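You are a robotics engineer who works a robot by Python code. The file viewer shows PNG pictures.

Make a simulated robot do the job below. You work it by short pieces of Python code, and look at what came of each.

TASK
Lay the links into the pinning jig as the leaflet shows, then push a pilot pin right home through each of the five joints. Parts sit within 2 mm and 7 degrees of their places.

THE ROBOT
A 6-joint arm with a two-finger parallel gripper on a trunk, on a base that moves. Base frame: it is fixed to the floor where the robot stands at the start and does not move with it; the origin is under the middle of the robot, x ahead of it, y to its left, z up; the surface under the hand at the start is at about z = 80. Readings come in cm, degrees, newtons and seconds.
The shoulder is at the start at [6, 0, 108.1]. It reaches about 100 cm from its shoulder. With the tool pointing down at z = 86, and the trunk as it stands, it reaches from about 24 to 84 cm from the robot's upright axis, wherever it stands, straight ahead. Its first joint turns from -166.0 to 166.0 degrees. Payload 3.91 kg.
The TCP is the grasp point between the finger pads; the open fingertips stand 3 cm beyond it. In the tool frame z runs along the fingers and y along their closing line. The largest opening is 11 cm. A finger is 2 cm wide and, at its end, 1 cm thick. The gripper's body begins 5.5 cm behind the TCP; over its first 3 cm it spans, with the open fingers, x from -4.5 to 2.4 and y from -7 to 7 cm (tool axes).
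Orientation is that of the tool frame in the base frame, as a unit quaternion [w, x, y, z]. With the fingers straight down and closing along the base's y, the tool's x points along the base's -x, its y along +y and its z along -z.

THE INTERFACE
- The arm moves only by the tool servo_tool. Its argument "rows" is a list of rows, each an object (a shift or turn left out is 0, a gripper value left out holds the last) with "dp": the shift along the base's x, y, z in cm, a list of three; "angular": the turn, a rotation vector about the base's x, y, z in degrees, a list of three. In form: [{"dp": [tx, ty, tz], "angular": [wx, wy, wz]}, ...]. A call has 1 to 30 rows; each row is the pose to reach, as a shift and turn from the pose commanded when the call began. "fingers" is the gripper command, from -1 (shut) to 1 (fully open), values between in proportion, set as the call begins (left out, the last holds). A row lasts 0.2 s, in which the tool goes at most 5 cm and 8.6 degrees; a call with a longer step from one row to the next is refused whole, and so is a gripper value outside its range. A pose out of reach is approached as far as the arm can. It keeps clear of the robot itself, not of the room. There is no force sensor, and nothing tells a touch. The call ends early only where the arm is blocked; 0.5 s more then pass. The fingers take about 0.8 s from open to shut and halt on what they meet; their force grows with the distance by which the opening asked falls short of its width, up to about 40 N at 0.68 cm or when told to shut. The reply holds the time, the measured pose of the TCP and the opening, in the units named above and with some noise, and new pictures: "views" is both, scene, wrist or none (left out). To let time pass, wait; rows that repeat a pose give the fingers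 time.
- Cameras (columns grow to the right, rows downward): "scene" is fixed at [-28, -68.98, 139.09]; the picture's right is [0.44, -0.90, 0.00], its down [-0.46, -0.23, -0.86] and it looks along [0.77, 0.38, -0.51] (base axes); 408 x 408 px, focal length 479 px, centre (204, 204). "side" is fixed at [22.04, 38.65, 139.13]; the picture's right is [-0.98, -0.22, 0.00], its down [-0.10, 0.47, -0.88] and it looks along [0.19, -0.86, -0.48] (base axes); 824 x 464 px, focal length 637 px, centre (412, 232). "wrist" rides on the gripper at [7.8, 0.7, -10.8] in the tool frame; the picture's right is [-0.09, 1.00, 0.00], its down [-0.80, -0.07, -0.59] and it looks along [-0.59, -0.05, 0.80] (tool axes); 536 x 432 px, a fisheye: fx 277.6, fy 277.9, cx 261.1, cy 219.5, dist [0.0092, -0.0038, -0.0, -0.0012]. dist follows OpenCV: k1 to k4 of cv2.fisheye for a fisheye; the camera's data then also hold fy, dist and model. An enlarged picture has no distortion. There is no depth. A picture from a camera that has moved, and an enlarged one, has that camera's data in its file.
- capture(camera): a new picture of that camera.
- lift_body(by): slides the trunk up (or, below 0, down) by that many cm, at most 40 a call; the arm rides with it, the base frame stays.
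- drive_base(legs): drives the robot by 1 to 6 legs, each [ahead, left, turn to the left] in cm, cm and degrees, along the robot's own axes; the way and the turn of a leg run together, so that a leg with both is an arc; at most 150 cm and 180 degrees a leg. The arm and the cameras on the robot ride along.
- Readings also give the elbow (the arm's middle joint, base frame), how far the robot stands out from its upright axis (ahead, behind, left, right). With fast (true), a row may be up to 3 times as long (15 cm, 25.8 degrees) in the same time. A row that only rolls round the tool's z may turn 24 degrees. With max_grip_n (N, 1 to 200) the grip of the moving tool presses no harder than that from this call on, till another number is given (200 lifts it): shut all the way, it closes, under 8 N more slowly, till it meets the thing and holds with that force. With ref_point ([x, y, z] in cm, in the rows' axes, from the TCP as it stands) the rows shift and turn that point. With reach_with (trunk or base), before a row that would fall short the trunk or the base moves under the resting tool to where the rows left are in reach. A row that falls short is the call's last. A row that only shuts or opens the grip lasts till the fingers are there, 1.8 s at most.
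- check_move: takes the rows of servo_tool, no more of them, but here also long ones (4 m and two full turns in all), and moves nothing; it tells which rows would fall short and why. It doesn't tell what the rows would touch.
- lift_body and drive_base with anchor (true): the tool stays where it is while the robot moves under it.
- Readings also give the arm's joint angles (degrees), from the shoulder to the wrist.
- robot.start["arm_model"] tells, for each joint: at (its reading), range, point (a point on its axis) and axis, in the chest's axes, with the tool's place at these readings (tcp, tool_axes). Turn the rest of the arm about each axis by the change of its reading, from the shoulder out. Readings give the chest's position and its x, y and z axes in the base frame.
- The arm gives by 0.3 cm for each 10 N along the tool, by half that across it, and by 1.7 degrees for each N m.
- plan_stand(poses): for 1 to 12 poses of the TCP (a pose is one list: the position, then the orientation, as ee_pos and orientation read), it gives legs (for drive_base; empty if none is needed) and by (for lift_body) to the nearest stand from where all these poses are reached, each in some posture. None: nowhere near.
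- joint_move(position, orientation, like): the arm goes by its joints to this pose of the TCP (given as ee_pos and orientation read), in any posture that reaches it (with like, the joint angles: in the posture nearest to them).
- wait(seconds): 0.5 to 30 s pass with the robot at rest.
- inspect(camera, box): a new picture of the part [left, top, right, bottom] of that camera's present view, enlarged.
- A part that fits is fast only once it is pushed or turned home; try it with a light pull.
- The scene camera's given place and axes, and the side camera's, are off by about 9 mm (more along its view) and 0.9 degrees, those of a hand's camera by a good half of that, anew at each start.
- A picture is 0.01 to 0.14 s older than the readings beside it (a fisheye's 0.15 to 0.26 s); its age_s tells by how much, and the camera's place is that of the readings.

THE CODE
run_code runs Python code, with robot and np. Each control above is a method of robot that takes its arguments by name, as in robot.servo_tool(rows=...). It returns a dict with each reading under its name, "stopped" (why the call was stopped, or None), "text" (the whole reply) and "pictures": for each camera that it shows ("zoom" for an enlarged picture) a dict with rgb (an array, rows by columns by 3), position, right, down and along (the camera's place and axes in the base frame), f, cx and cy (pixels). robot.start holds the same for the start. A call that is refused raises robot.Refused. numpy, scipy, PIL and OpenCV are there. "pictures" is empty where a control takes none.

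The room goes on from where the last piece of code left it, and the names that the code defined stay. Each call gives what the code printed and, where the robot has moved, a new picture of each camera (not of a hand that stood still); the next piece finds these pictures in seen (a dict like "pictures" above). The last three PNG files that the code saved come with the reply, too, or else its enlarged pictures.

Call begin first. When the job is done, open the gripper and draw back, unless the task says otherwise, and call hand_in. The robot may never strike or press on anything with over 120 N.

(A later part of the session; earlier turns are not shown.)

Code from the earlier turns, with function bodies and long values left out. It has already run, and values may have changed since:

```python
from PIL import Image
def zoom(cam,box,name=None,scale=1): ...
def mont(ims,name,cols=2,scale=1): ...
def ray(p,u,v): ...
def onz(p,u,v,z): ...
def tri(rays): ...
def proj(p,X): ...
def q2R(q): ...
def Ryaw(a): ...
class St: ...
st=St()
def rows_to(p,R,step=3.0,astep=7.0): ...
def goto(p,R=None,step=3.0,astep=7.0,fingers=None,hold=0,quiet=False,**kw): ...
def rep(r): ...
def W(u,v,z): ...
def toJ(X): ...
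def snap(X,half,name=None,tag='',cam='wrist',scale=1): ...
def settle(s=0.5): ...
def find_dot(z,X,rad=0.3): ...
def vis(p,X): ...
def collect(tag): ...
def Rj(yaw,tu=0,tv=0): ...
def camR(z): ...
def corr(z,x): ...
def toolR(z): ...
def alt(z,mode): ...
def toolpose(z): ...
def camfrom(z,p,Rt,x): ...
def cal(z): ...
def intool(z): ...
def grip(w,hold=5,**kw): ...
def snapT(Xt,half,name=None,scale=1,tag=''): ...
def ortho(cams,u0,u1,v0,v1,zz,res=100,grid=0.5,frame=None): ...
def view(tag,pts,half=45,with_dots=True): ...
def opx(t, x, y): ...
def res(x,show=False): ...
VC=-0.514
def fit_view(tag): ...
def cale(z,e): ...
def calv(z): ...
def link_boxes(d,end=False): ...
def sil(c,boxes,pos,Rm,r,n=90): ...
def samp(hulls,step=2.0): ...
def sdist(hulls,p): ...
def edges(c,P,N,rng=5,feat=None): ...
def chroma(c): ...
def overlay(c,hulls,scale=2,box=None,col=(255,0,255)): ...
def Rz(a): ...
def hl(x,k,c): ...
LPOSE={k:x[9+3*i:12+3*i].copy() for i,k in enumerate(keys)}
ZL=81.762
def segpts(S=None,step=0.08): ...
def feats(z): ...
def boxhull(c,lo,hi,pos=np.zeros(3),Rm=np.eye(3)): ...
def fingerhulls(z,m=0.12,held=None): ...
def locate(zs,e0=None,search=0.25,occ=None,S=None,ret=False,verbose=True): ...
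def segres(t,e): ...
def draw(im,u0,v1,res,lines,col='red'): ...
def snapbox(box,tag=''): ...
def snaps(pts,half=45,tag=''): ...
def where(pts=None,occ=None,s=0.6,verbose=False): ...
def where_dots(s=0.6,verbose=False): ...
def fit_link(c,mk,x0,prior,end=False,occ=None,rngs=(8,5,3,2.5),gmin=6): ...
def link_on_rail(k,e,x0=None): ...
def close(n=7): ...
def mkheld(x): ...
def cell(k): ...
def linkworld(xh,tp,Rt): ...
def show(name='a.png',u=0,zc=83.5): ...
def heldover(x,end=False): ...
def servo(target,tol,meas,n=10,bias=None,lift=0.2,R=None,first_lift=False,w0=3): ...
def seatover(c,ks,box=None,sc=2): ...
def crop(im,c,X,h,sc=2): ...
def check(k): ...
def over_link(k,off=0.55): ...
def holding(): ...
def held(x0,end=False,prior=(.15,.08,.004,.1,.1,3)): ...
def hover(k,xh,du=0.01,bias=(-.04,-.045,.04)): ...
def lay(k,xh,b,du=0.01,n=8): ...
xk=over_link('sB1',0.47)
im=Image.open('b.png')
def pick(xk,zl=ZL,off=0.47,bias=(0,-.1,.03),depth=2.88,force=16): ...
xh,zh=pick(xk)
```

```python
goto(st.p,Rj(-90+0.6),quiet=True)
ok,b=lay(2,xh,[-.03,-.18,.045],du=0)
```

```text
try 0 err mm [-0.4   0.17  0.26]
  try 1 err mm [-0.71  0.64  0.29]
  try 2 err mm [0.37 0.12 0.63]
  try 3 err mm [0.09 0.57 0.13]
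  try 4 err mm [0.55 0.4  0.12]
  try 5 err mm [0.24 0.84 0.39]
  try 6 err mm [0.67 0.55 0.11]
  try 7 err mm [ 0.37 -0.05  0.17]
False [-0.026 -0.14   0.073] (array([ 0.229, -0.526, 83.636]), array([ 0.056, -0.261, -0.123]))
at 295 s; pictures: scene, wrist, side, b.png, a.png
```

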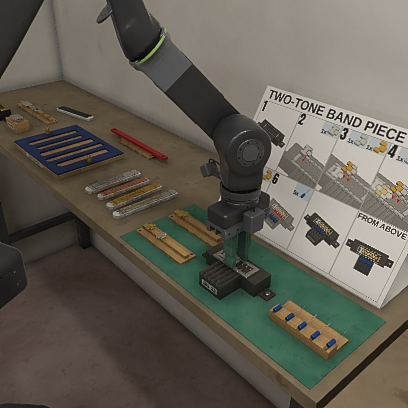

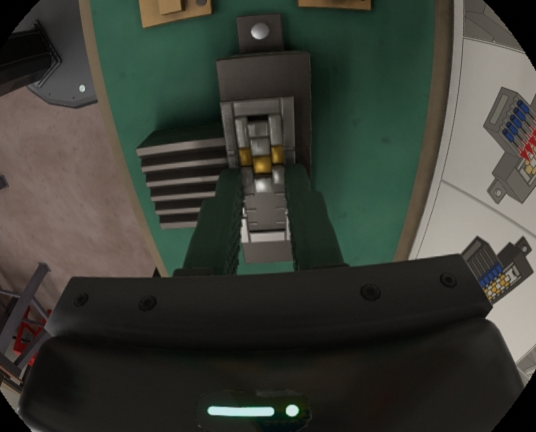

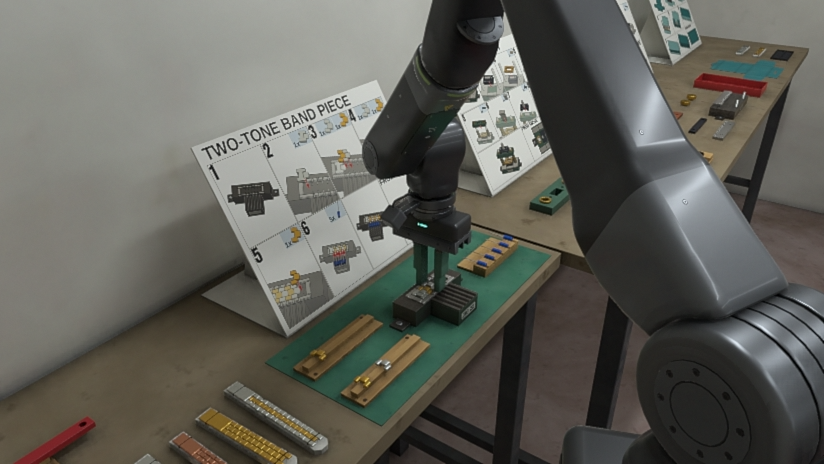

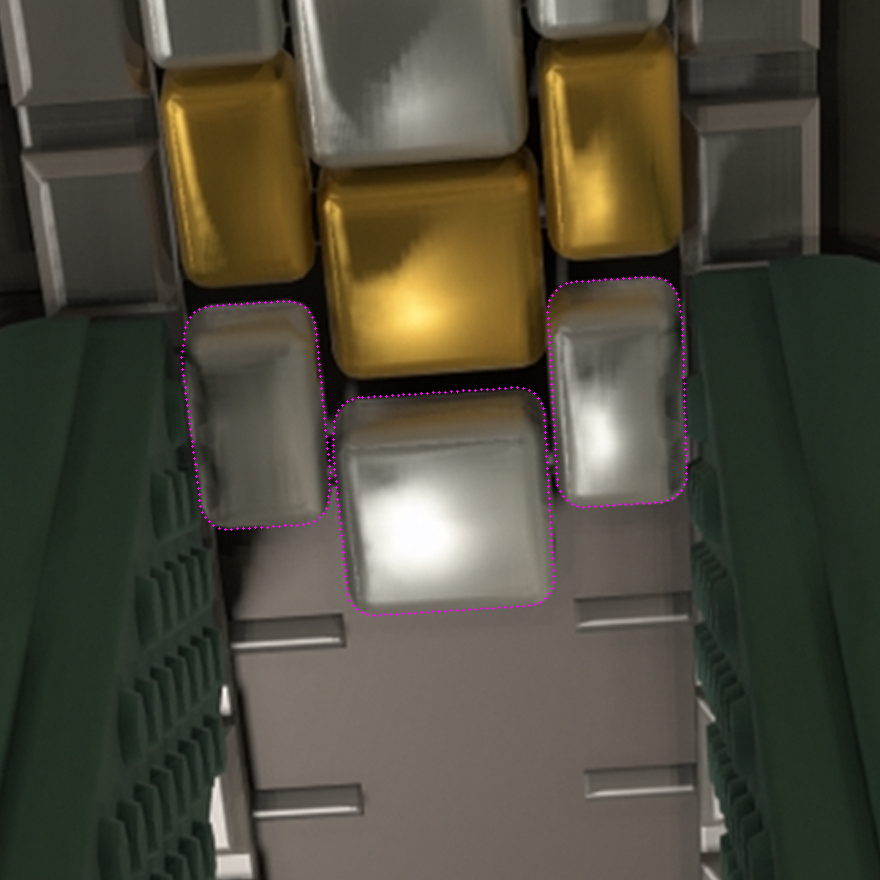

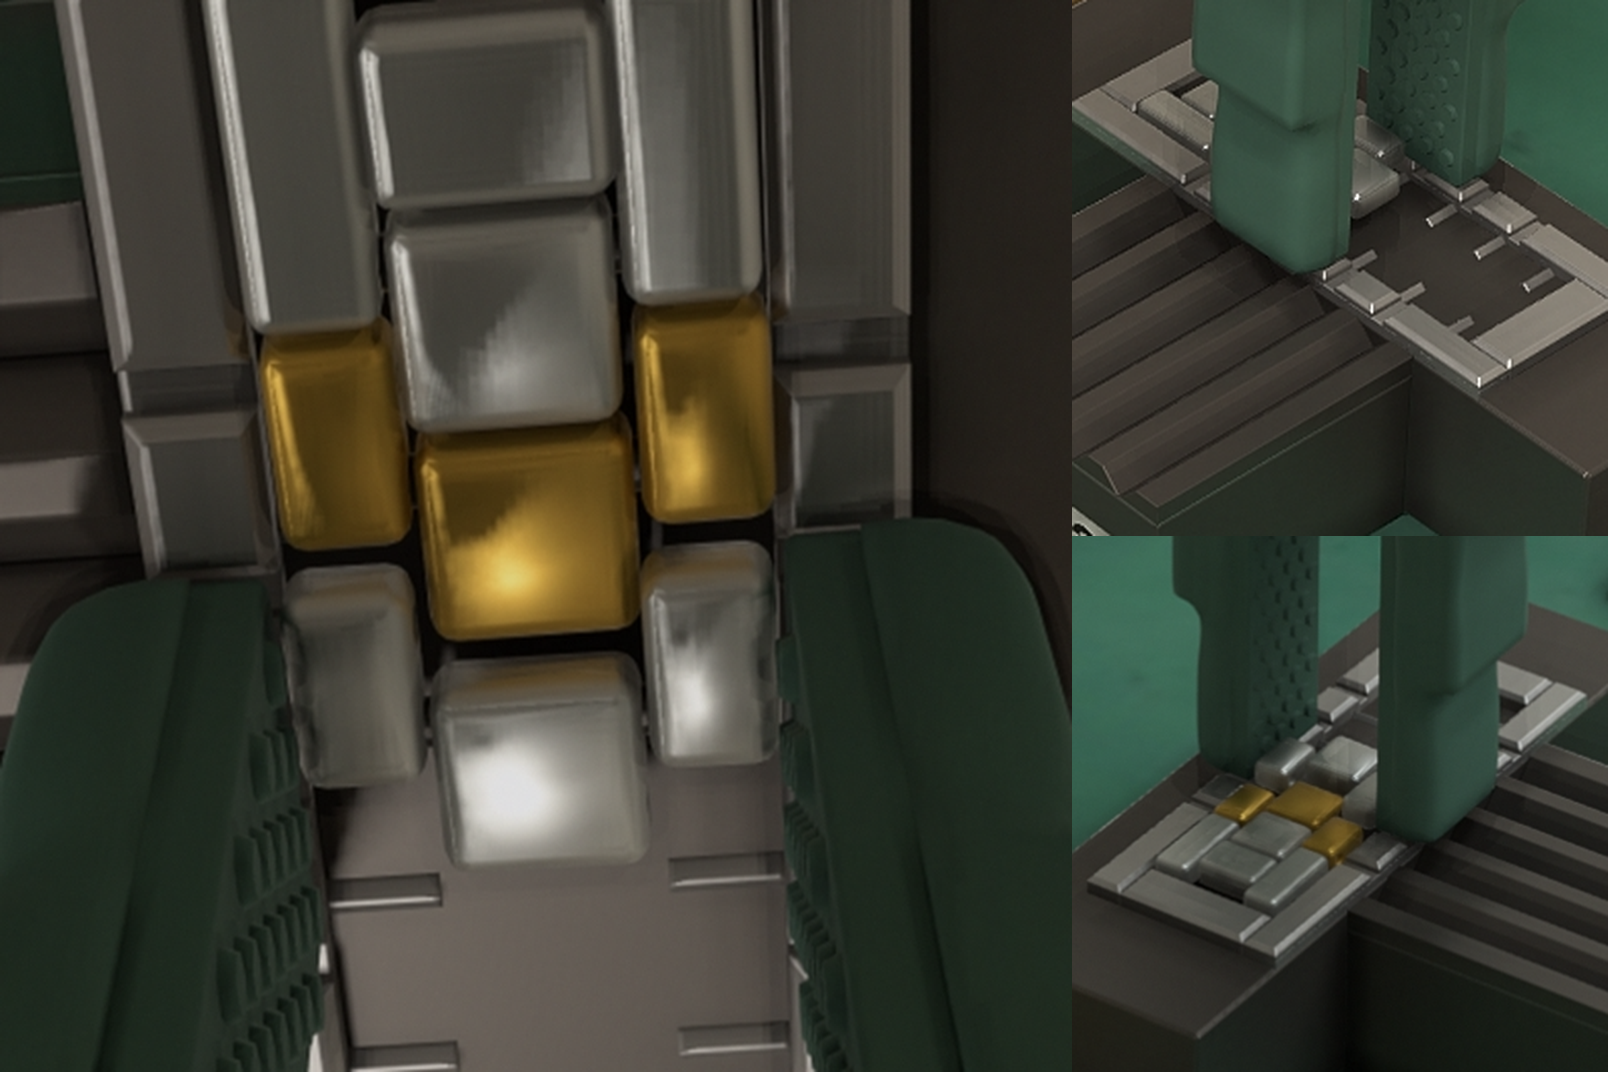

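```python
def lay(k,xh,b,du=0.0,n=10,first_lift=False):
    tgt=np.array([cell(k)+du+xh[0],VC-xh[1],86.51])
    def meas():
        tp,Rt,zs,e=where();holding();lw=linkworld(xh,tp,Rt)[0]
        return lw+[xh[0],-xh[1],xh[2]],Rt,tp
    ok,m,b=servo(tgt,[.035,.04,.05],meas,n=n,bias=b,w0=3,lift=0.17,first_lift=first_lift);print(ok,b,linkworld(xh,m[2],m[1]))
    i0=heldover(xh)
    if not ok:
        Image.fromarray(i0).save('b.png');show(u=cell(k));return False,b
    print(grip(3.0,hold=6));settle()
    show('b.png',u=cell(k))
    i1,_=check(k)
    goto(st.p+[0,0,1.6],step=0.5,quiet=True)
    goto(W(cell(k)+6.5,VC,88),quiet=True)
    i2,_=check(k)
    mont([i1,i2],'a.png',2);return True,b
ok,b=lay(2,xh,[0.0,-.125,.065],first_lift=True)
```

```text
try 0 err mm [0.23 0.41 0.2 ]
  try 1 err mm [-0.5  -0.59  0.55]
  try 2 err mm [-0.1   0.55 -0.17]
  try 3 err mm [ 0.34 -0.71 -0.16]
  try 4 err mm [ 0.44 -0.43 -0.13]
  try 5 err mm [ 0.08  0.05 -0.16]
True [ 0.005 -0.132  0.073] (array([ 0.186, -0.509, 83.625]), array([ 0.003, -0.253, -0.132]))
2.97
  locate n 888 med 0.47 e(uvz) [ 0.063 -0.024 -0.014] yaw 0.07
  locate n 903 med 0.25 e(uvz) [0.008 0.038 0.087] yaw -0.01
at 311 s; pictures: scene, wrist, side, b.png, a.png
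```

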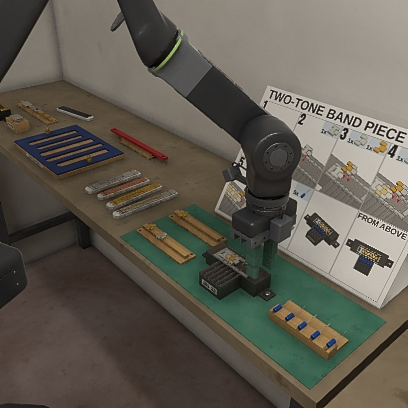

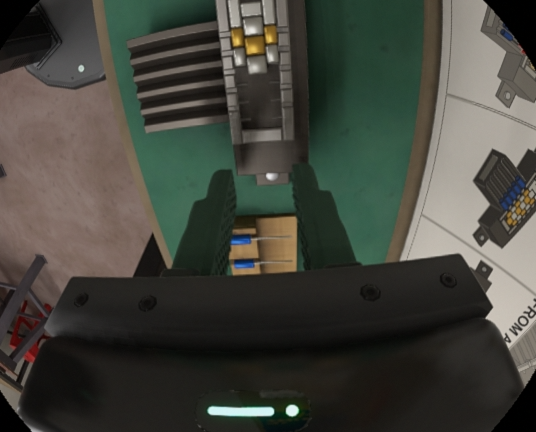

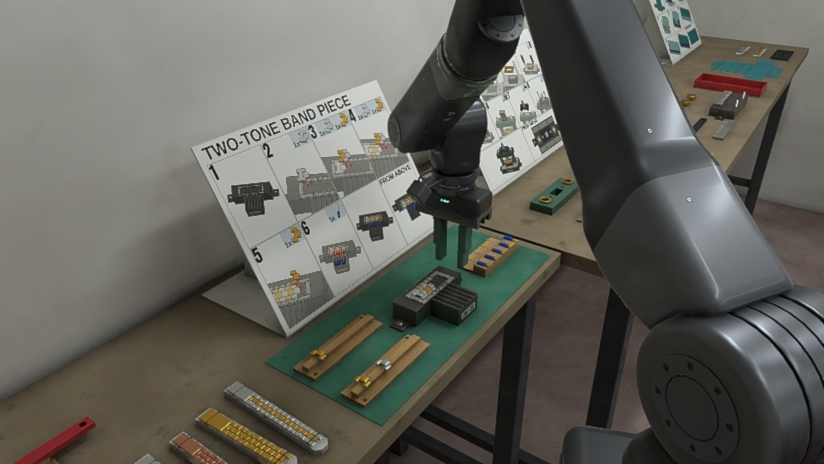

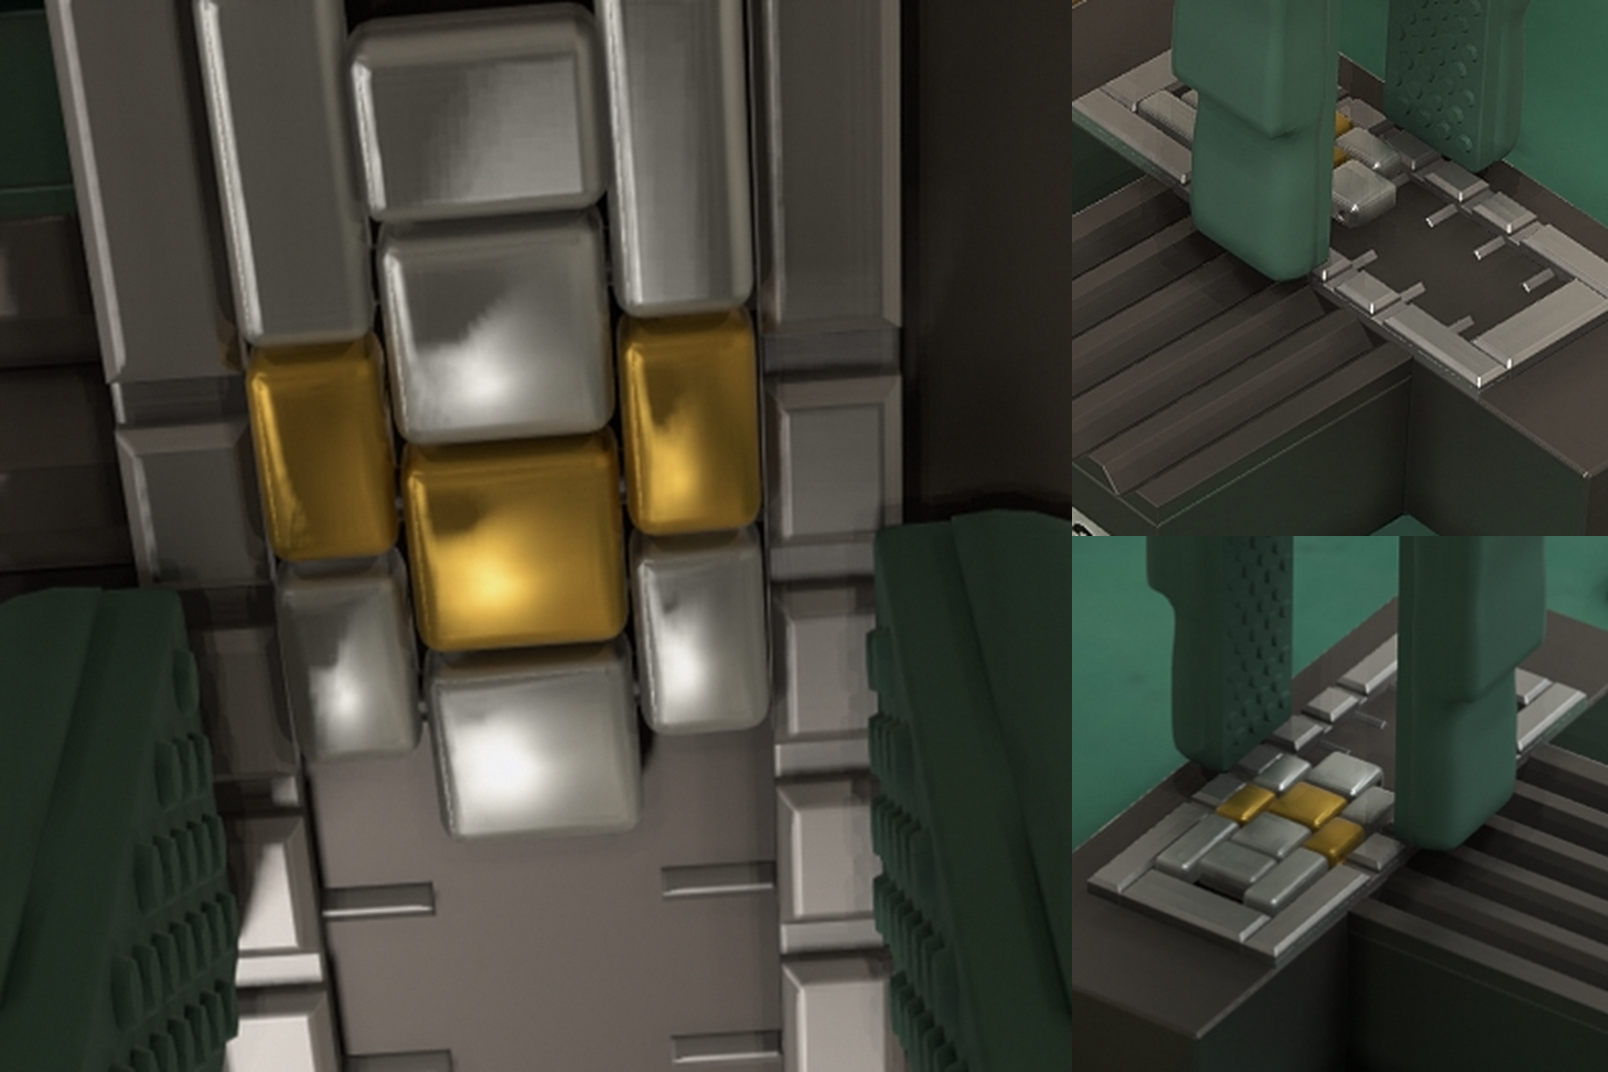

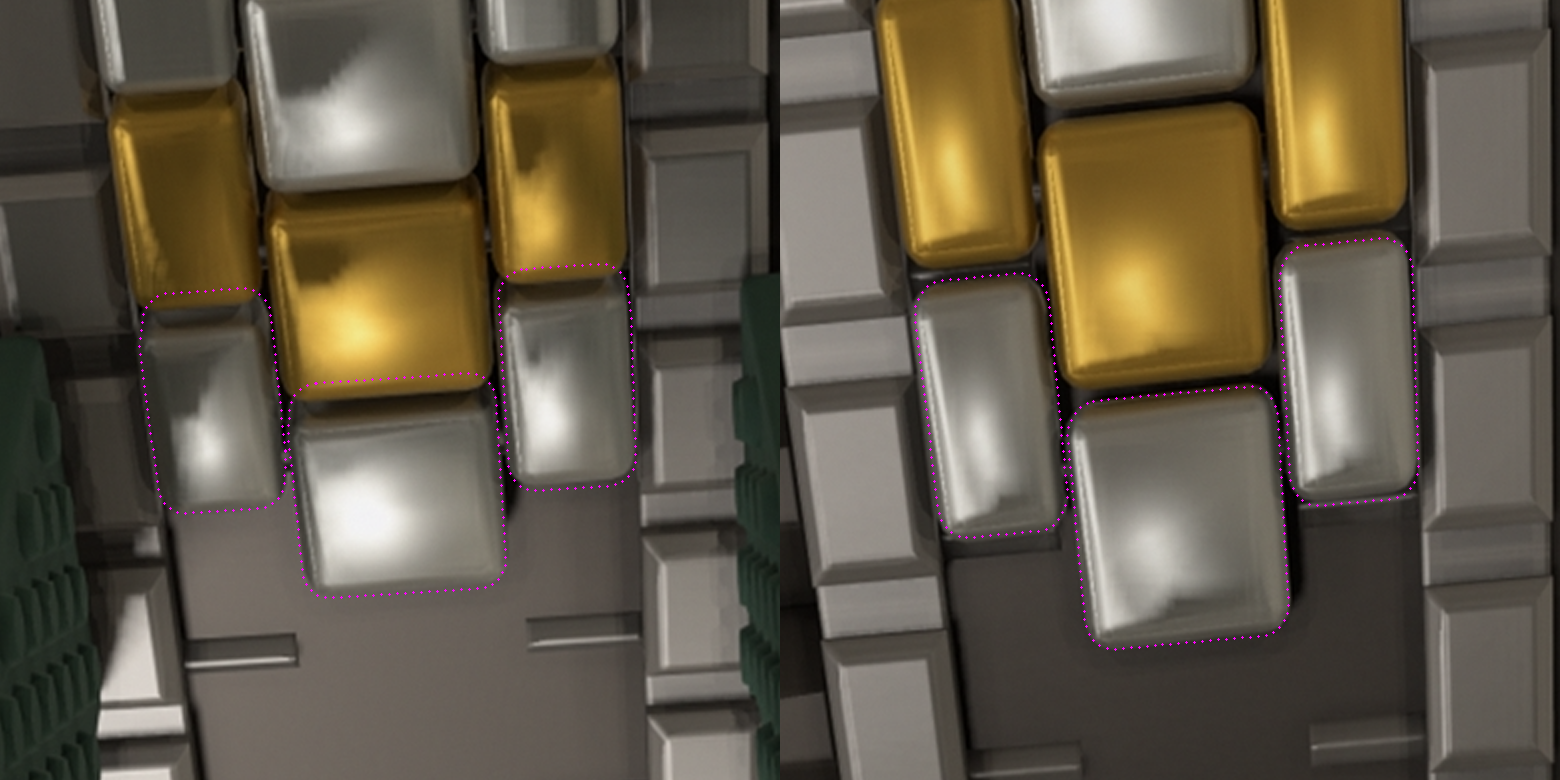

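```python
def over_link(k,off=0.47,bias=(0,-.1,.03)):
    p=LPOSE[k]
    goto(np.r_[st.p[:2],88.5],quiet=True);grip(3.9)
    goto(W(p[0]+off,p[1]-bias[1],88.5),Rj(-90),quiet=True)
    goto(W(p[0]+off,p[1]-bias[1],86),step=1.5,quiet=True)
    tp,Rt,zs,e=where_dots(verbose=True)
    xk,im,m=link_on_rail(k,e);xk,im,m=link_on_rail(k,e,xk);print(k,xk,m,'was',LPOSE[k]);Image.fromarray(im).save('b.png');return xk,m
xk,m=over_link('gA2')
assert m<0.6 and abs(xk[0]-LPOSE['gA2'][0])<0.1
xh,zh=pick(xk,bias=(0.01,-.1,.06))
b=hover(3,xh,du=0,bias=(0,-.13,.07))
```

```text
dots 2 res 0.91 [0.057 0.004 0.001]
gA2 [-20.298   4.009  -0.049] 0.4549134021903018 was [-20.299   3.994   0.186]
  dots 2 res 0.6 [-0.03   0.002 -0.003]
  try 0 err mm [-0.76 -0.42 -0.59]
  dots 2 res 1.01 [ 0.02  -0.057 -0.015]
  try 1 err mm [-0.53 -0.4  -0.17]
width 2.19
[0.417 0.    2.863 0.    0.    0.   ] [0.485 0.002 2.863 0.016 0.012 0.04 ] 0.45358280149674746
[0.479 0.002 2.865 0.007 0.027 0.06 ] 0.4554637060524733 2.19
  try 0 err mm [-0.17 -0.04 -0.31]
True [-0.004 -0.131  0.062] (array([ 1.159, -0.524, 83.969]), array([-0.067,  0.068,  0.309]))
at 338 s; pictures: scene, wrist, side, c.png, b.png, a.png
```

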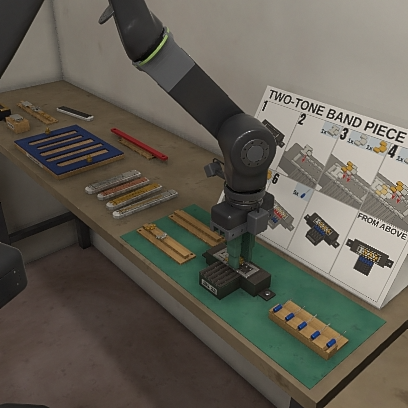

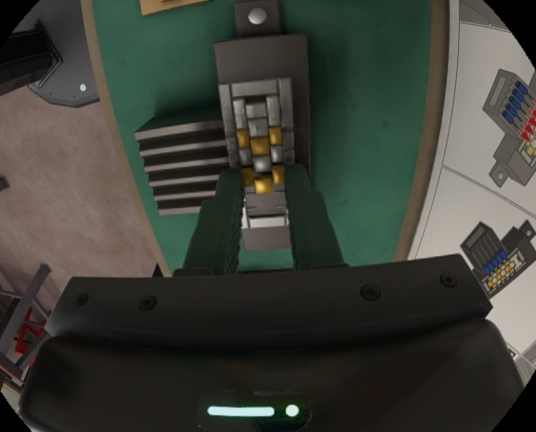

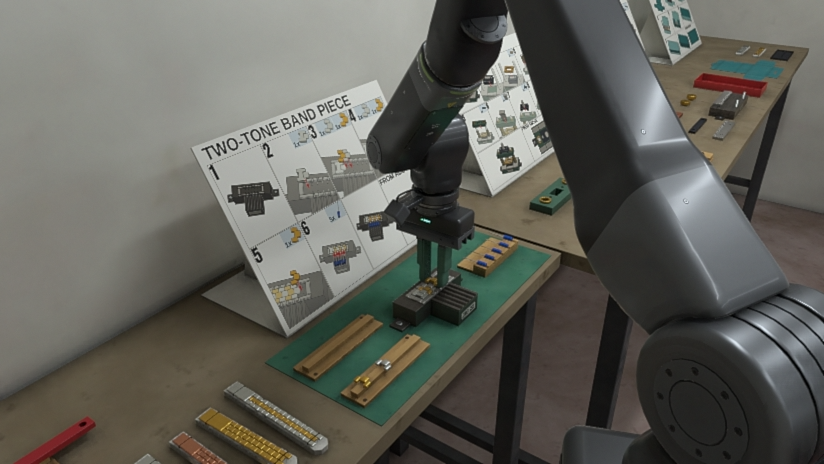

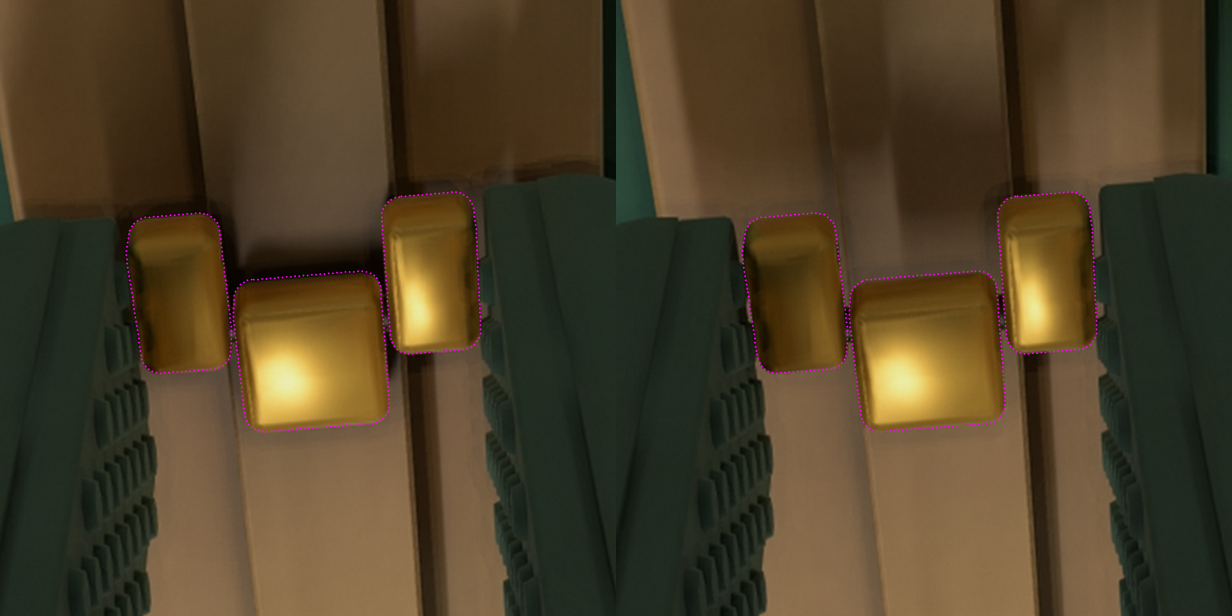

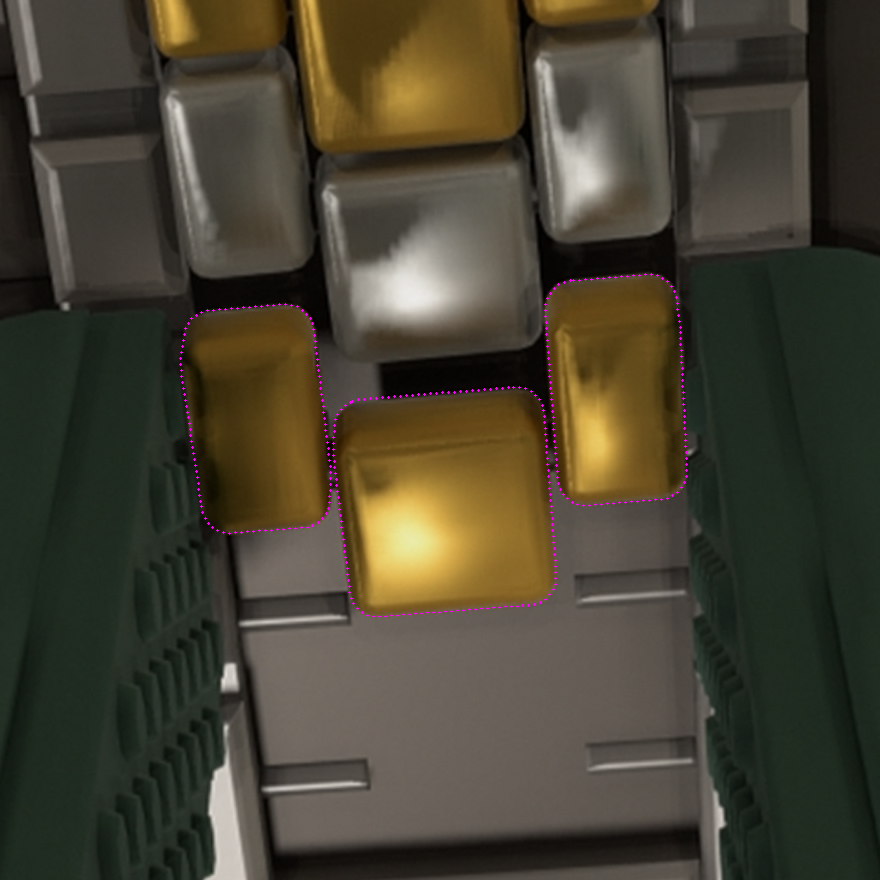

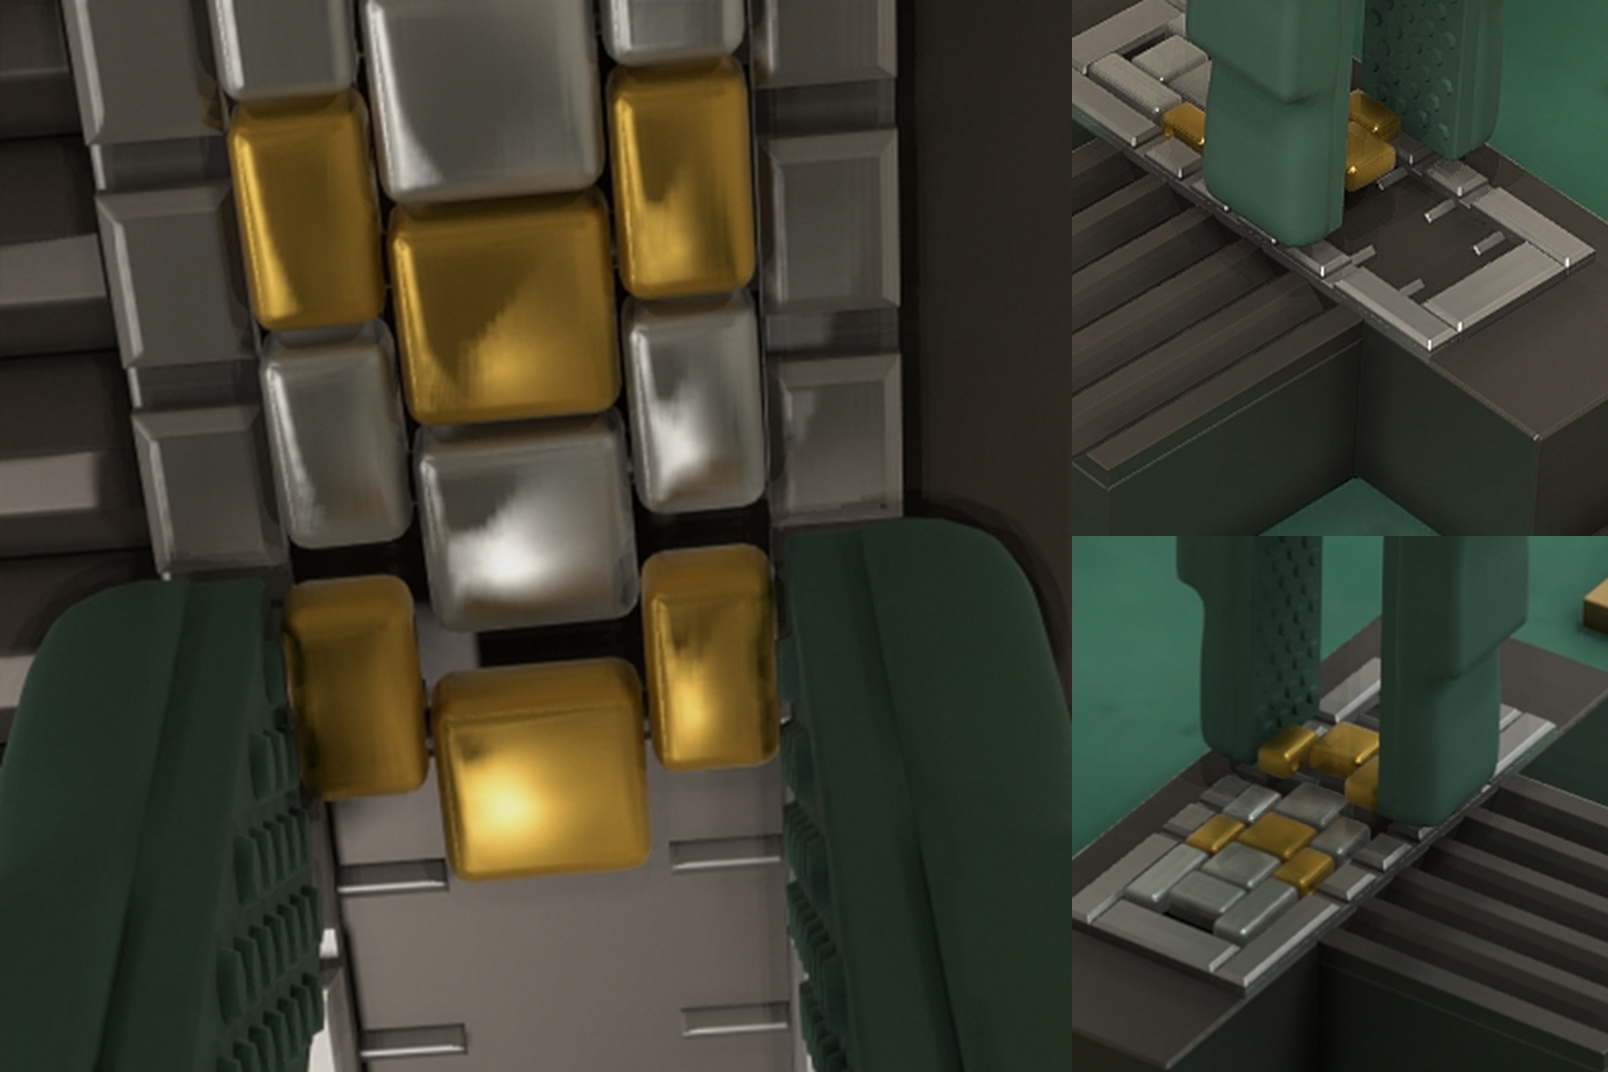

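```python
goto(st.p,Rj(-90-0.2),quiet=True)
ok,b=lay(3,xh,[0.0,-.13,.062],du=0.005)
```

```text
try 0 err mm [-0.32  0.16  0.36]
True [-0.008 -0.126  0.071] (array([ 1.151, -0.498, 83.681]), array([-0.103,  0.015,  0.268]))
2.96
  locate n 926 med 0.47 e(uvz) [-0.01   0.041  0.028] yaw 0.01
  locate n 932 med 0.25 e(uvz) [-0.   -0.11  0.02] yaw 0.02
at 344 s; pictures: scene, wrist, side, b.png, a.png
```

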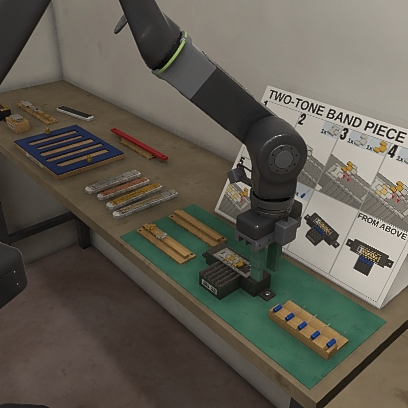

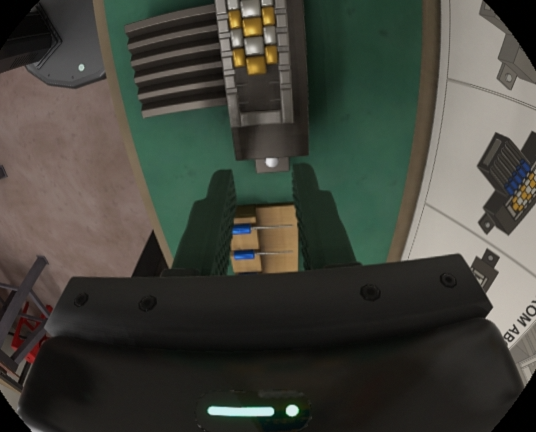

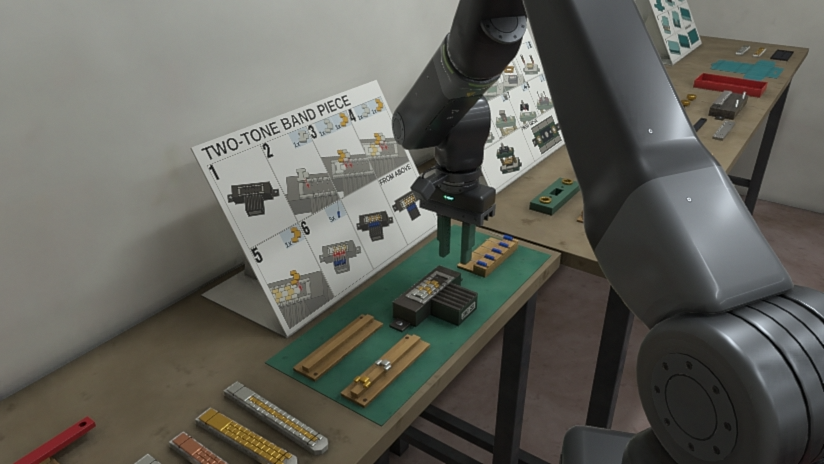

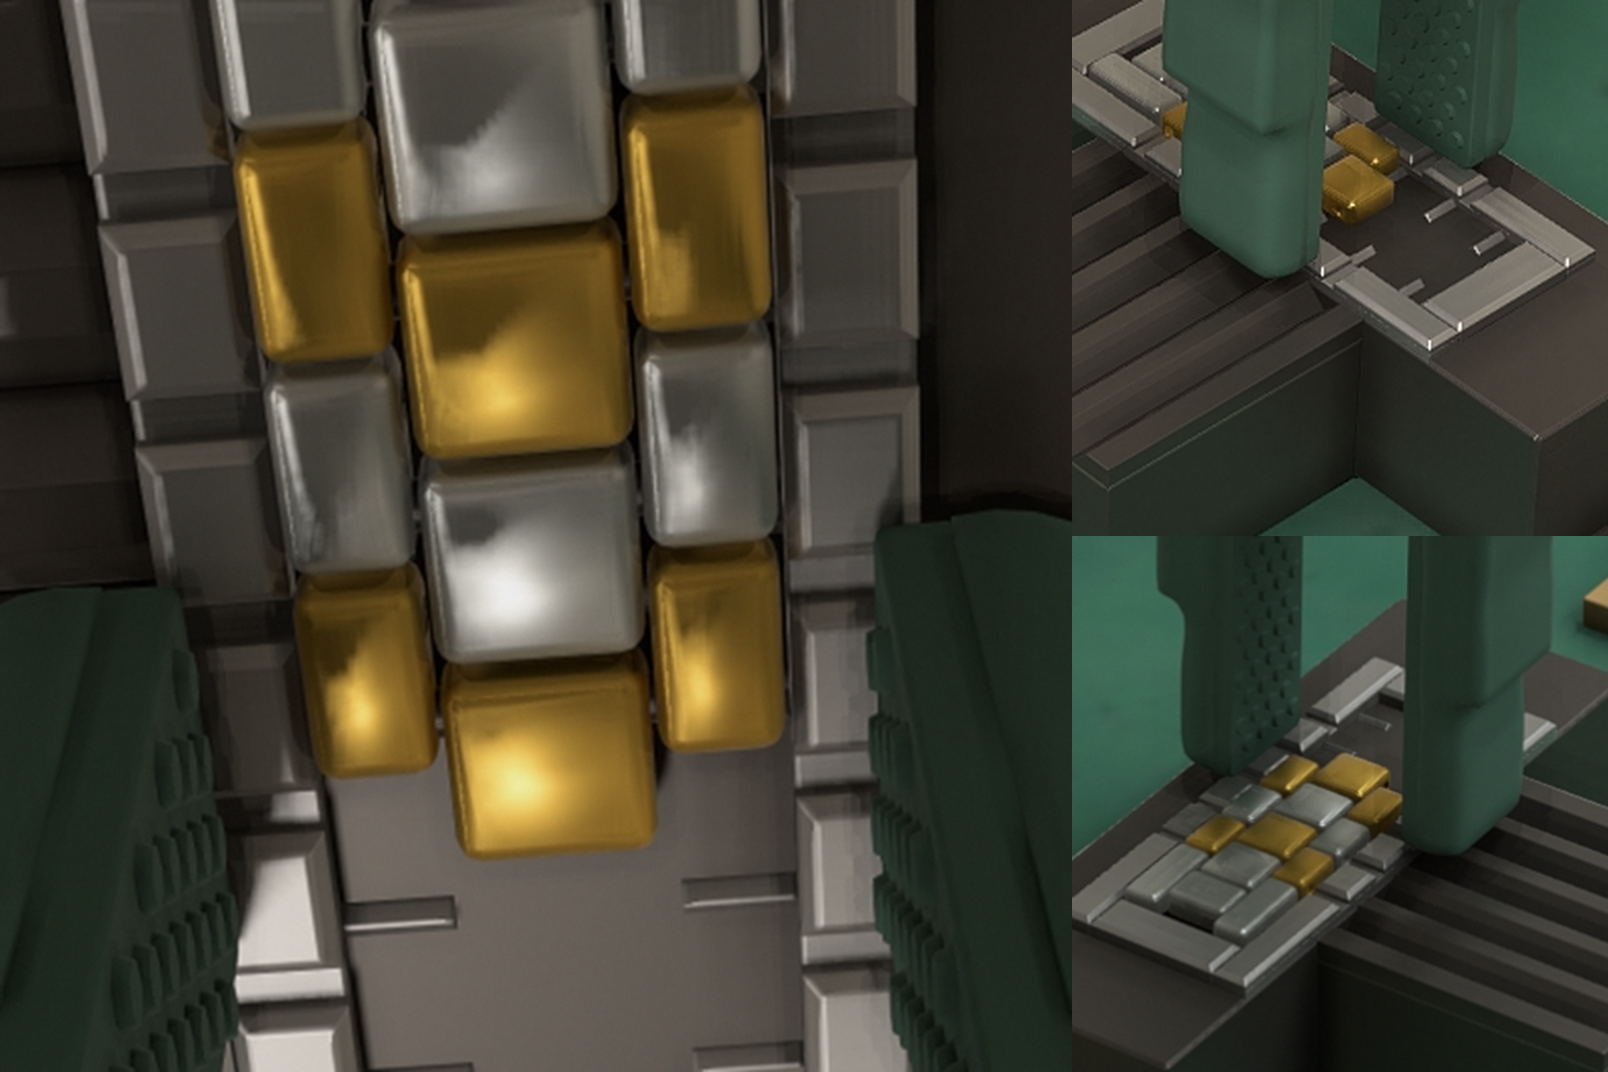

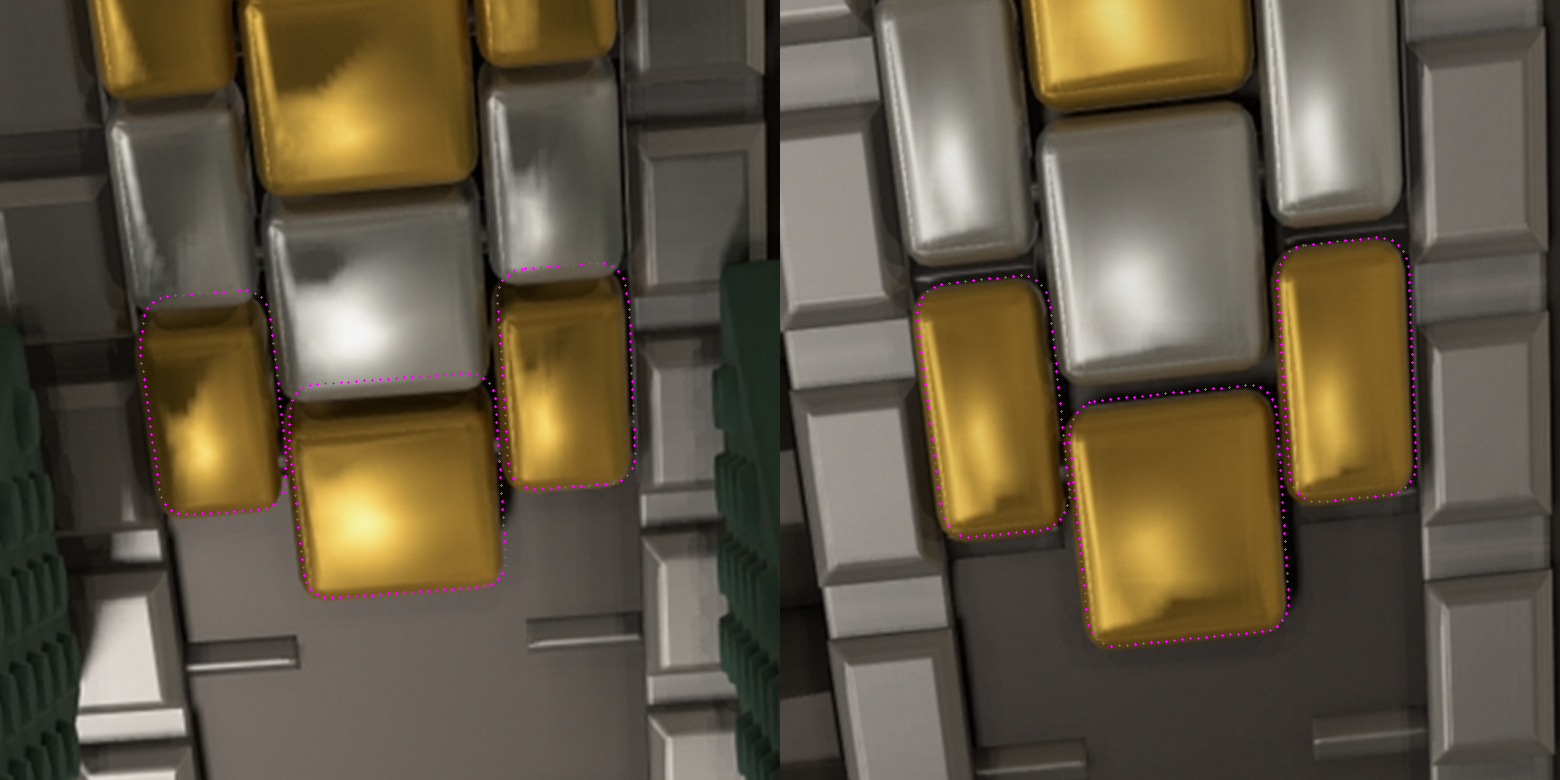

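```python
LPOSE['sB2']=np.array([-16.78,-4.48,-6.0])
xk,m=over_link('sB2')
```

```text
dots 2 res 0.72 [-0.037 -0.023 -0.014]
sB2 [-16.792  -4.499  -5.926] 0.42155752251915857 was [-16.78  -4.48  -6.  ]
at 350 s; pictures: scene, wrist, side, b.png
```

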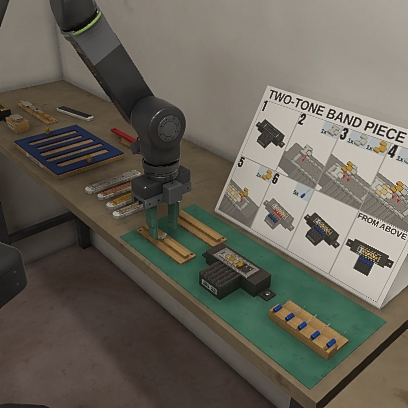

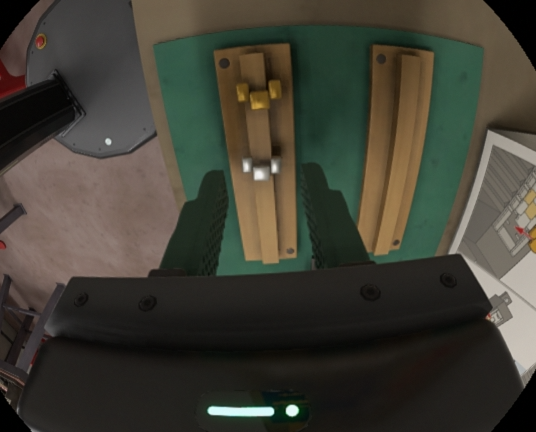

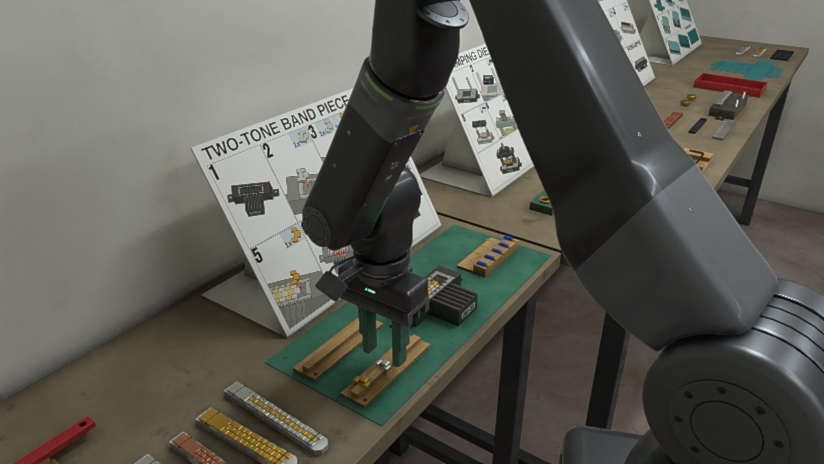

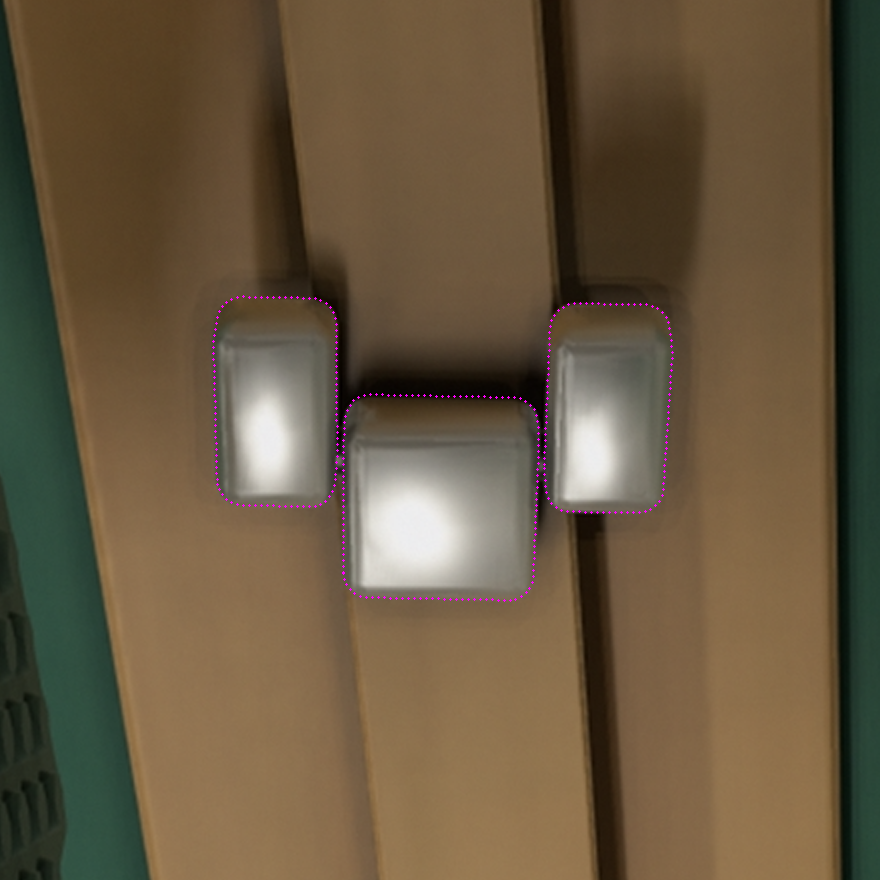

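```python
xh,zh=pick(xk,bias=(0.0,-.12,.05),depth=2.87)
b=hover(4,xh,du=0,bias=(0,-.13,.07))
```

```text
dots 2 res 1.09 [ 0.015 -0.015  0.065]
  try 0 err mm [ 0.42 -0.15 -0.11]
width 2.16
[0.513 0.    2.859 0.    0.    0.   ] [ 0.463 -0.001  2.859  0.008  0.002  0.479] 0.6690194229485419
[ 0.413 -0.001  2.858  0.003 -0.003  0.358] 0.4054779381281048 2.16
Traceback (most recent call last):
  File "code47", line 2, in <module>
    xh,zh=pick(xk,bias=(0.0,-.12,.05),depth=2.87)
          ~~~~^^^^^^^^^^^^^^^^^^^^^^^^^^^^^^^^^^^
  File "code41", line 16, in pick
    if np.abs(xh2-xh)[:3].max()>0.02: raise RuntimeError('creep')
                                      ^^^^^^^^^^^^^^^^^^^^^^^^^^^
RuntimeError: creep
at 362 s; pictures: scene, wrist, side, c.png
```

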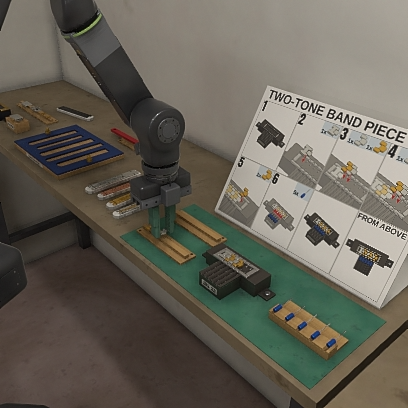

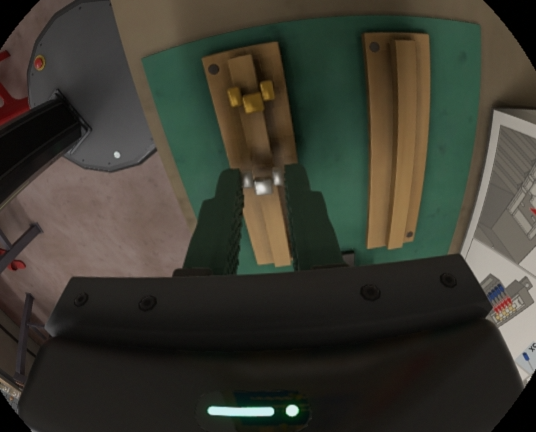

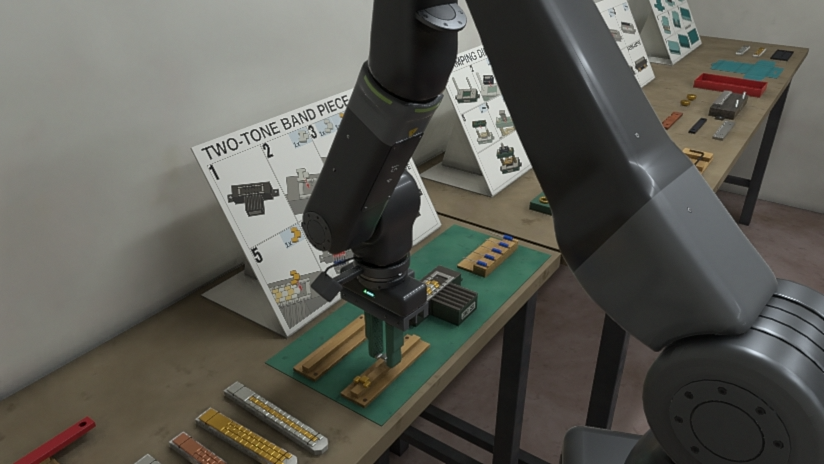

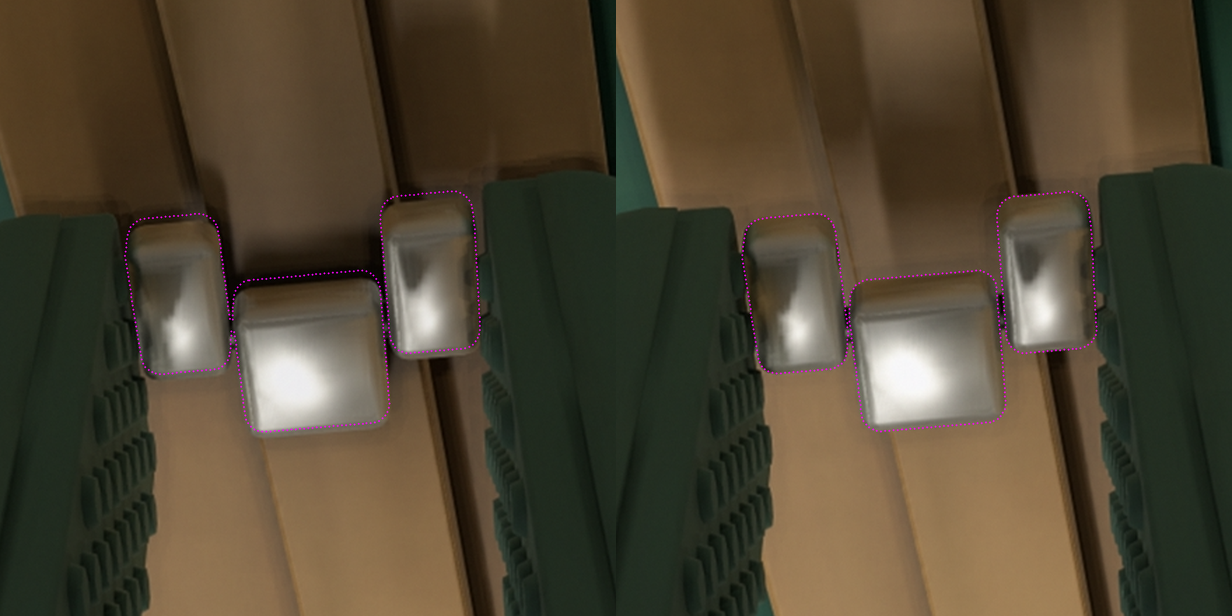

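```python
xh=np.array([0.413,-0.001,2.858,0,0,0.358])
for i in range(3):
    settle();x_,im,m,z=held(xh,prior=(.3,.08,.3,.1,.1,3));print(x_,m)
c=intool(zh);print('previous link',fit_link(c,mkheld,[0.479,0.002,2.865,0,0,0],(.3,.08,.3,.1,.1,3),rngs=(4,2.5,2.5))[0])
xh,im,m,z=held(xh);print(xh,m)
b=hover(4,xh,du=0,bias=(0,-.13,.07))
```

```text
[ 0.432  0.001  2.823 -0.004  0.004  0.385] 0.4212913881036879
[ 0.431  0.001  2.825 -0.005  0.004  0.336] 0.4073973195100645
[ 0.435  0.001  2.818 -0.004  0.004  0.352] 0.4074490087426028
previous link [ 0.447 -0.001  2.93  -0.017  0.012  0.119]
[ 0.413 -0.001  2.857 -0.007 -0.004  0.4  ] 0.41240255445916074
  try 0 err mm [-0.49 -0.01 -0.6 ]
True [-0.012 -0.13   0.055] (array([ 2.13 , -0.521, 83.94 ]), array([-0.131, -0.021,  0.376]))
at 371 s; pictures: scene, wrist, side, b.png, a.png
```

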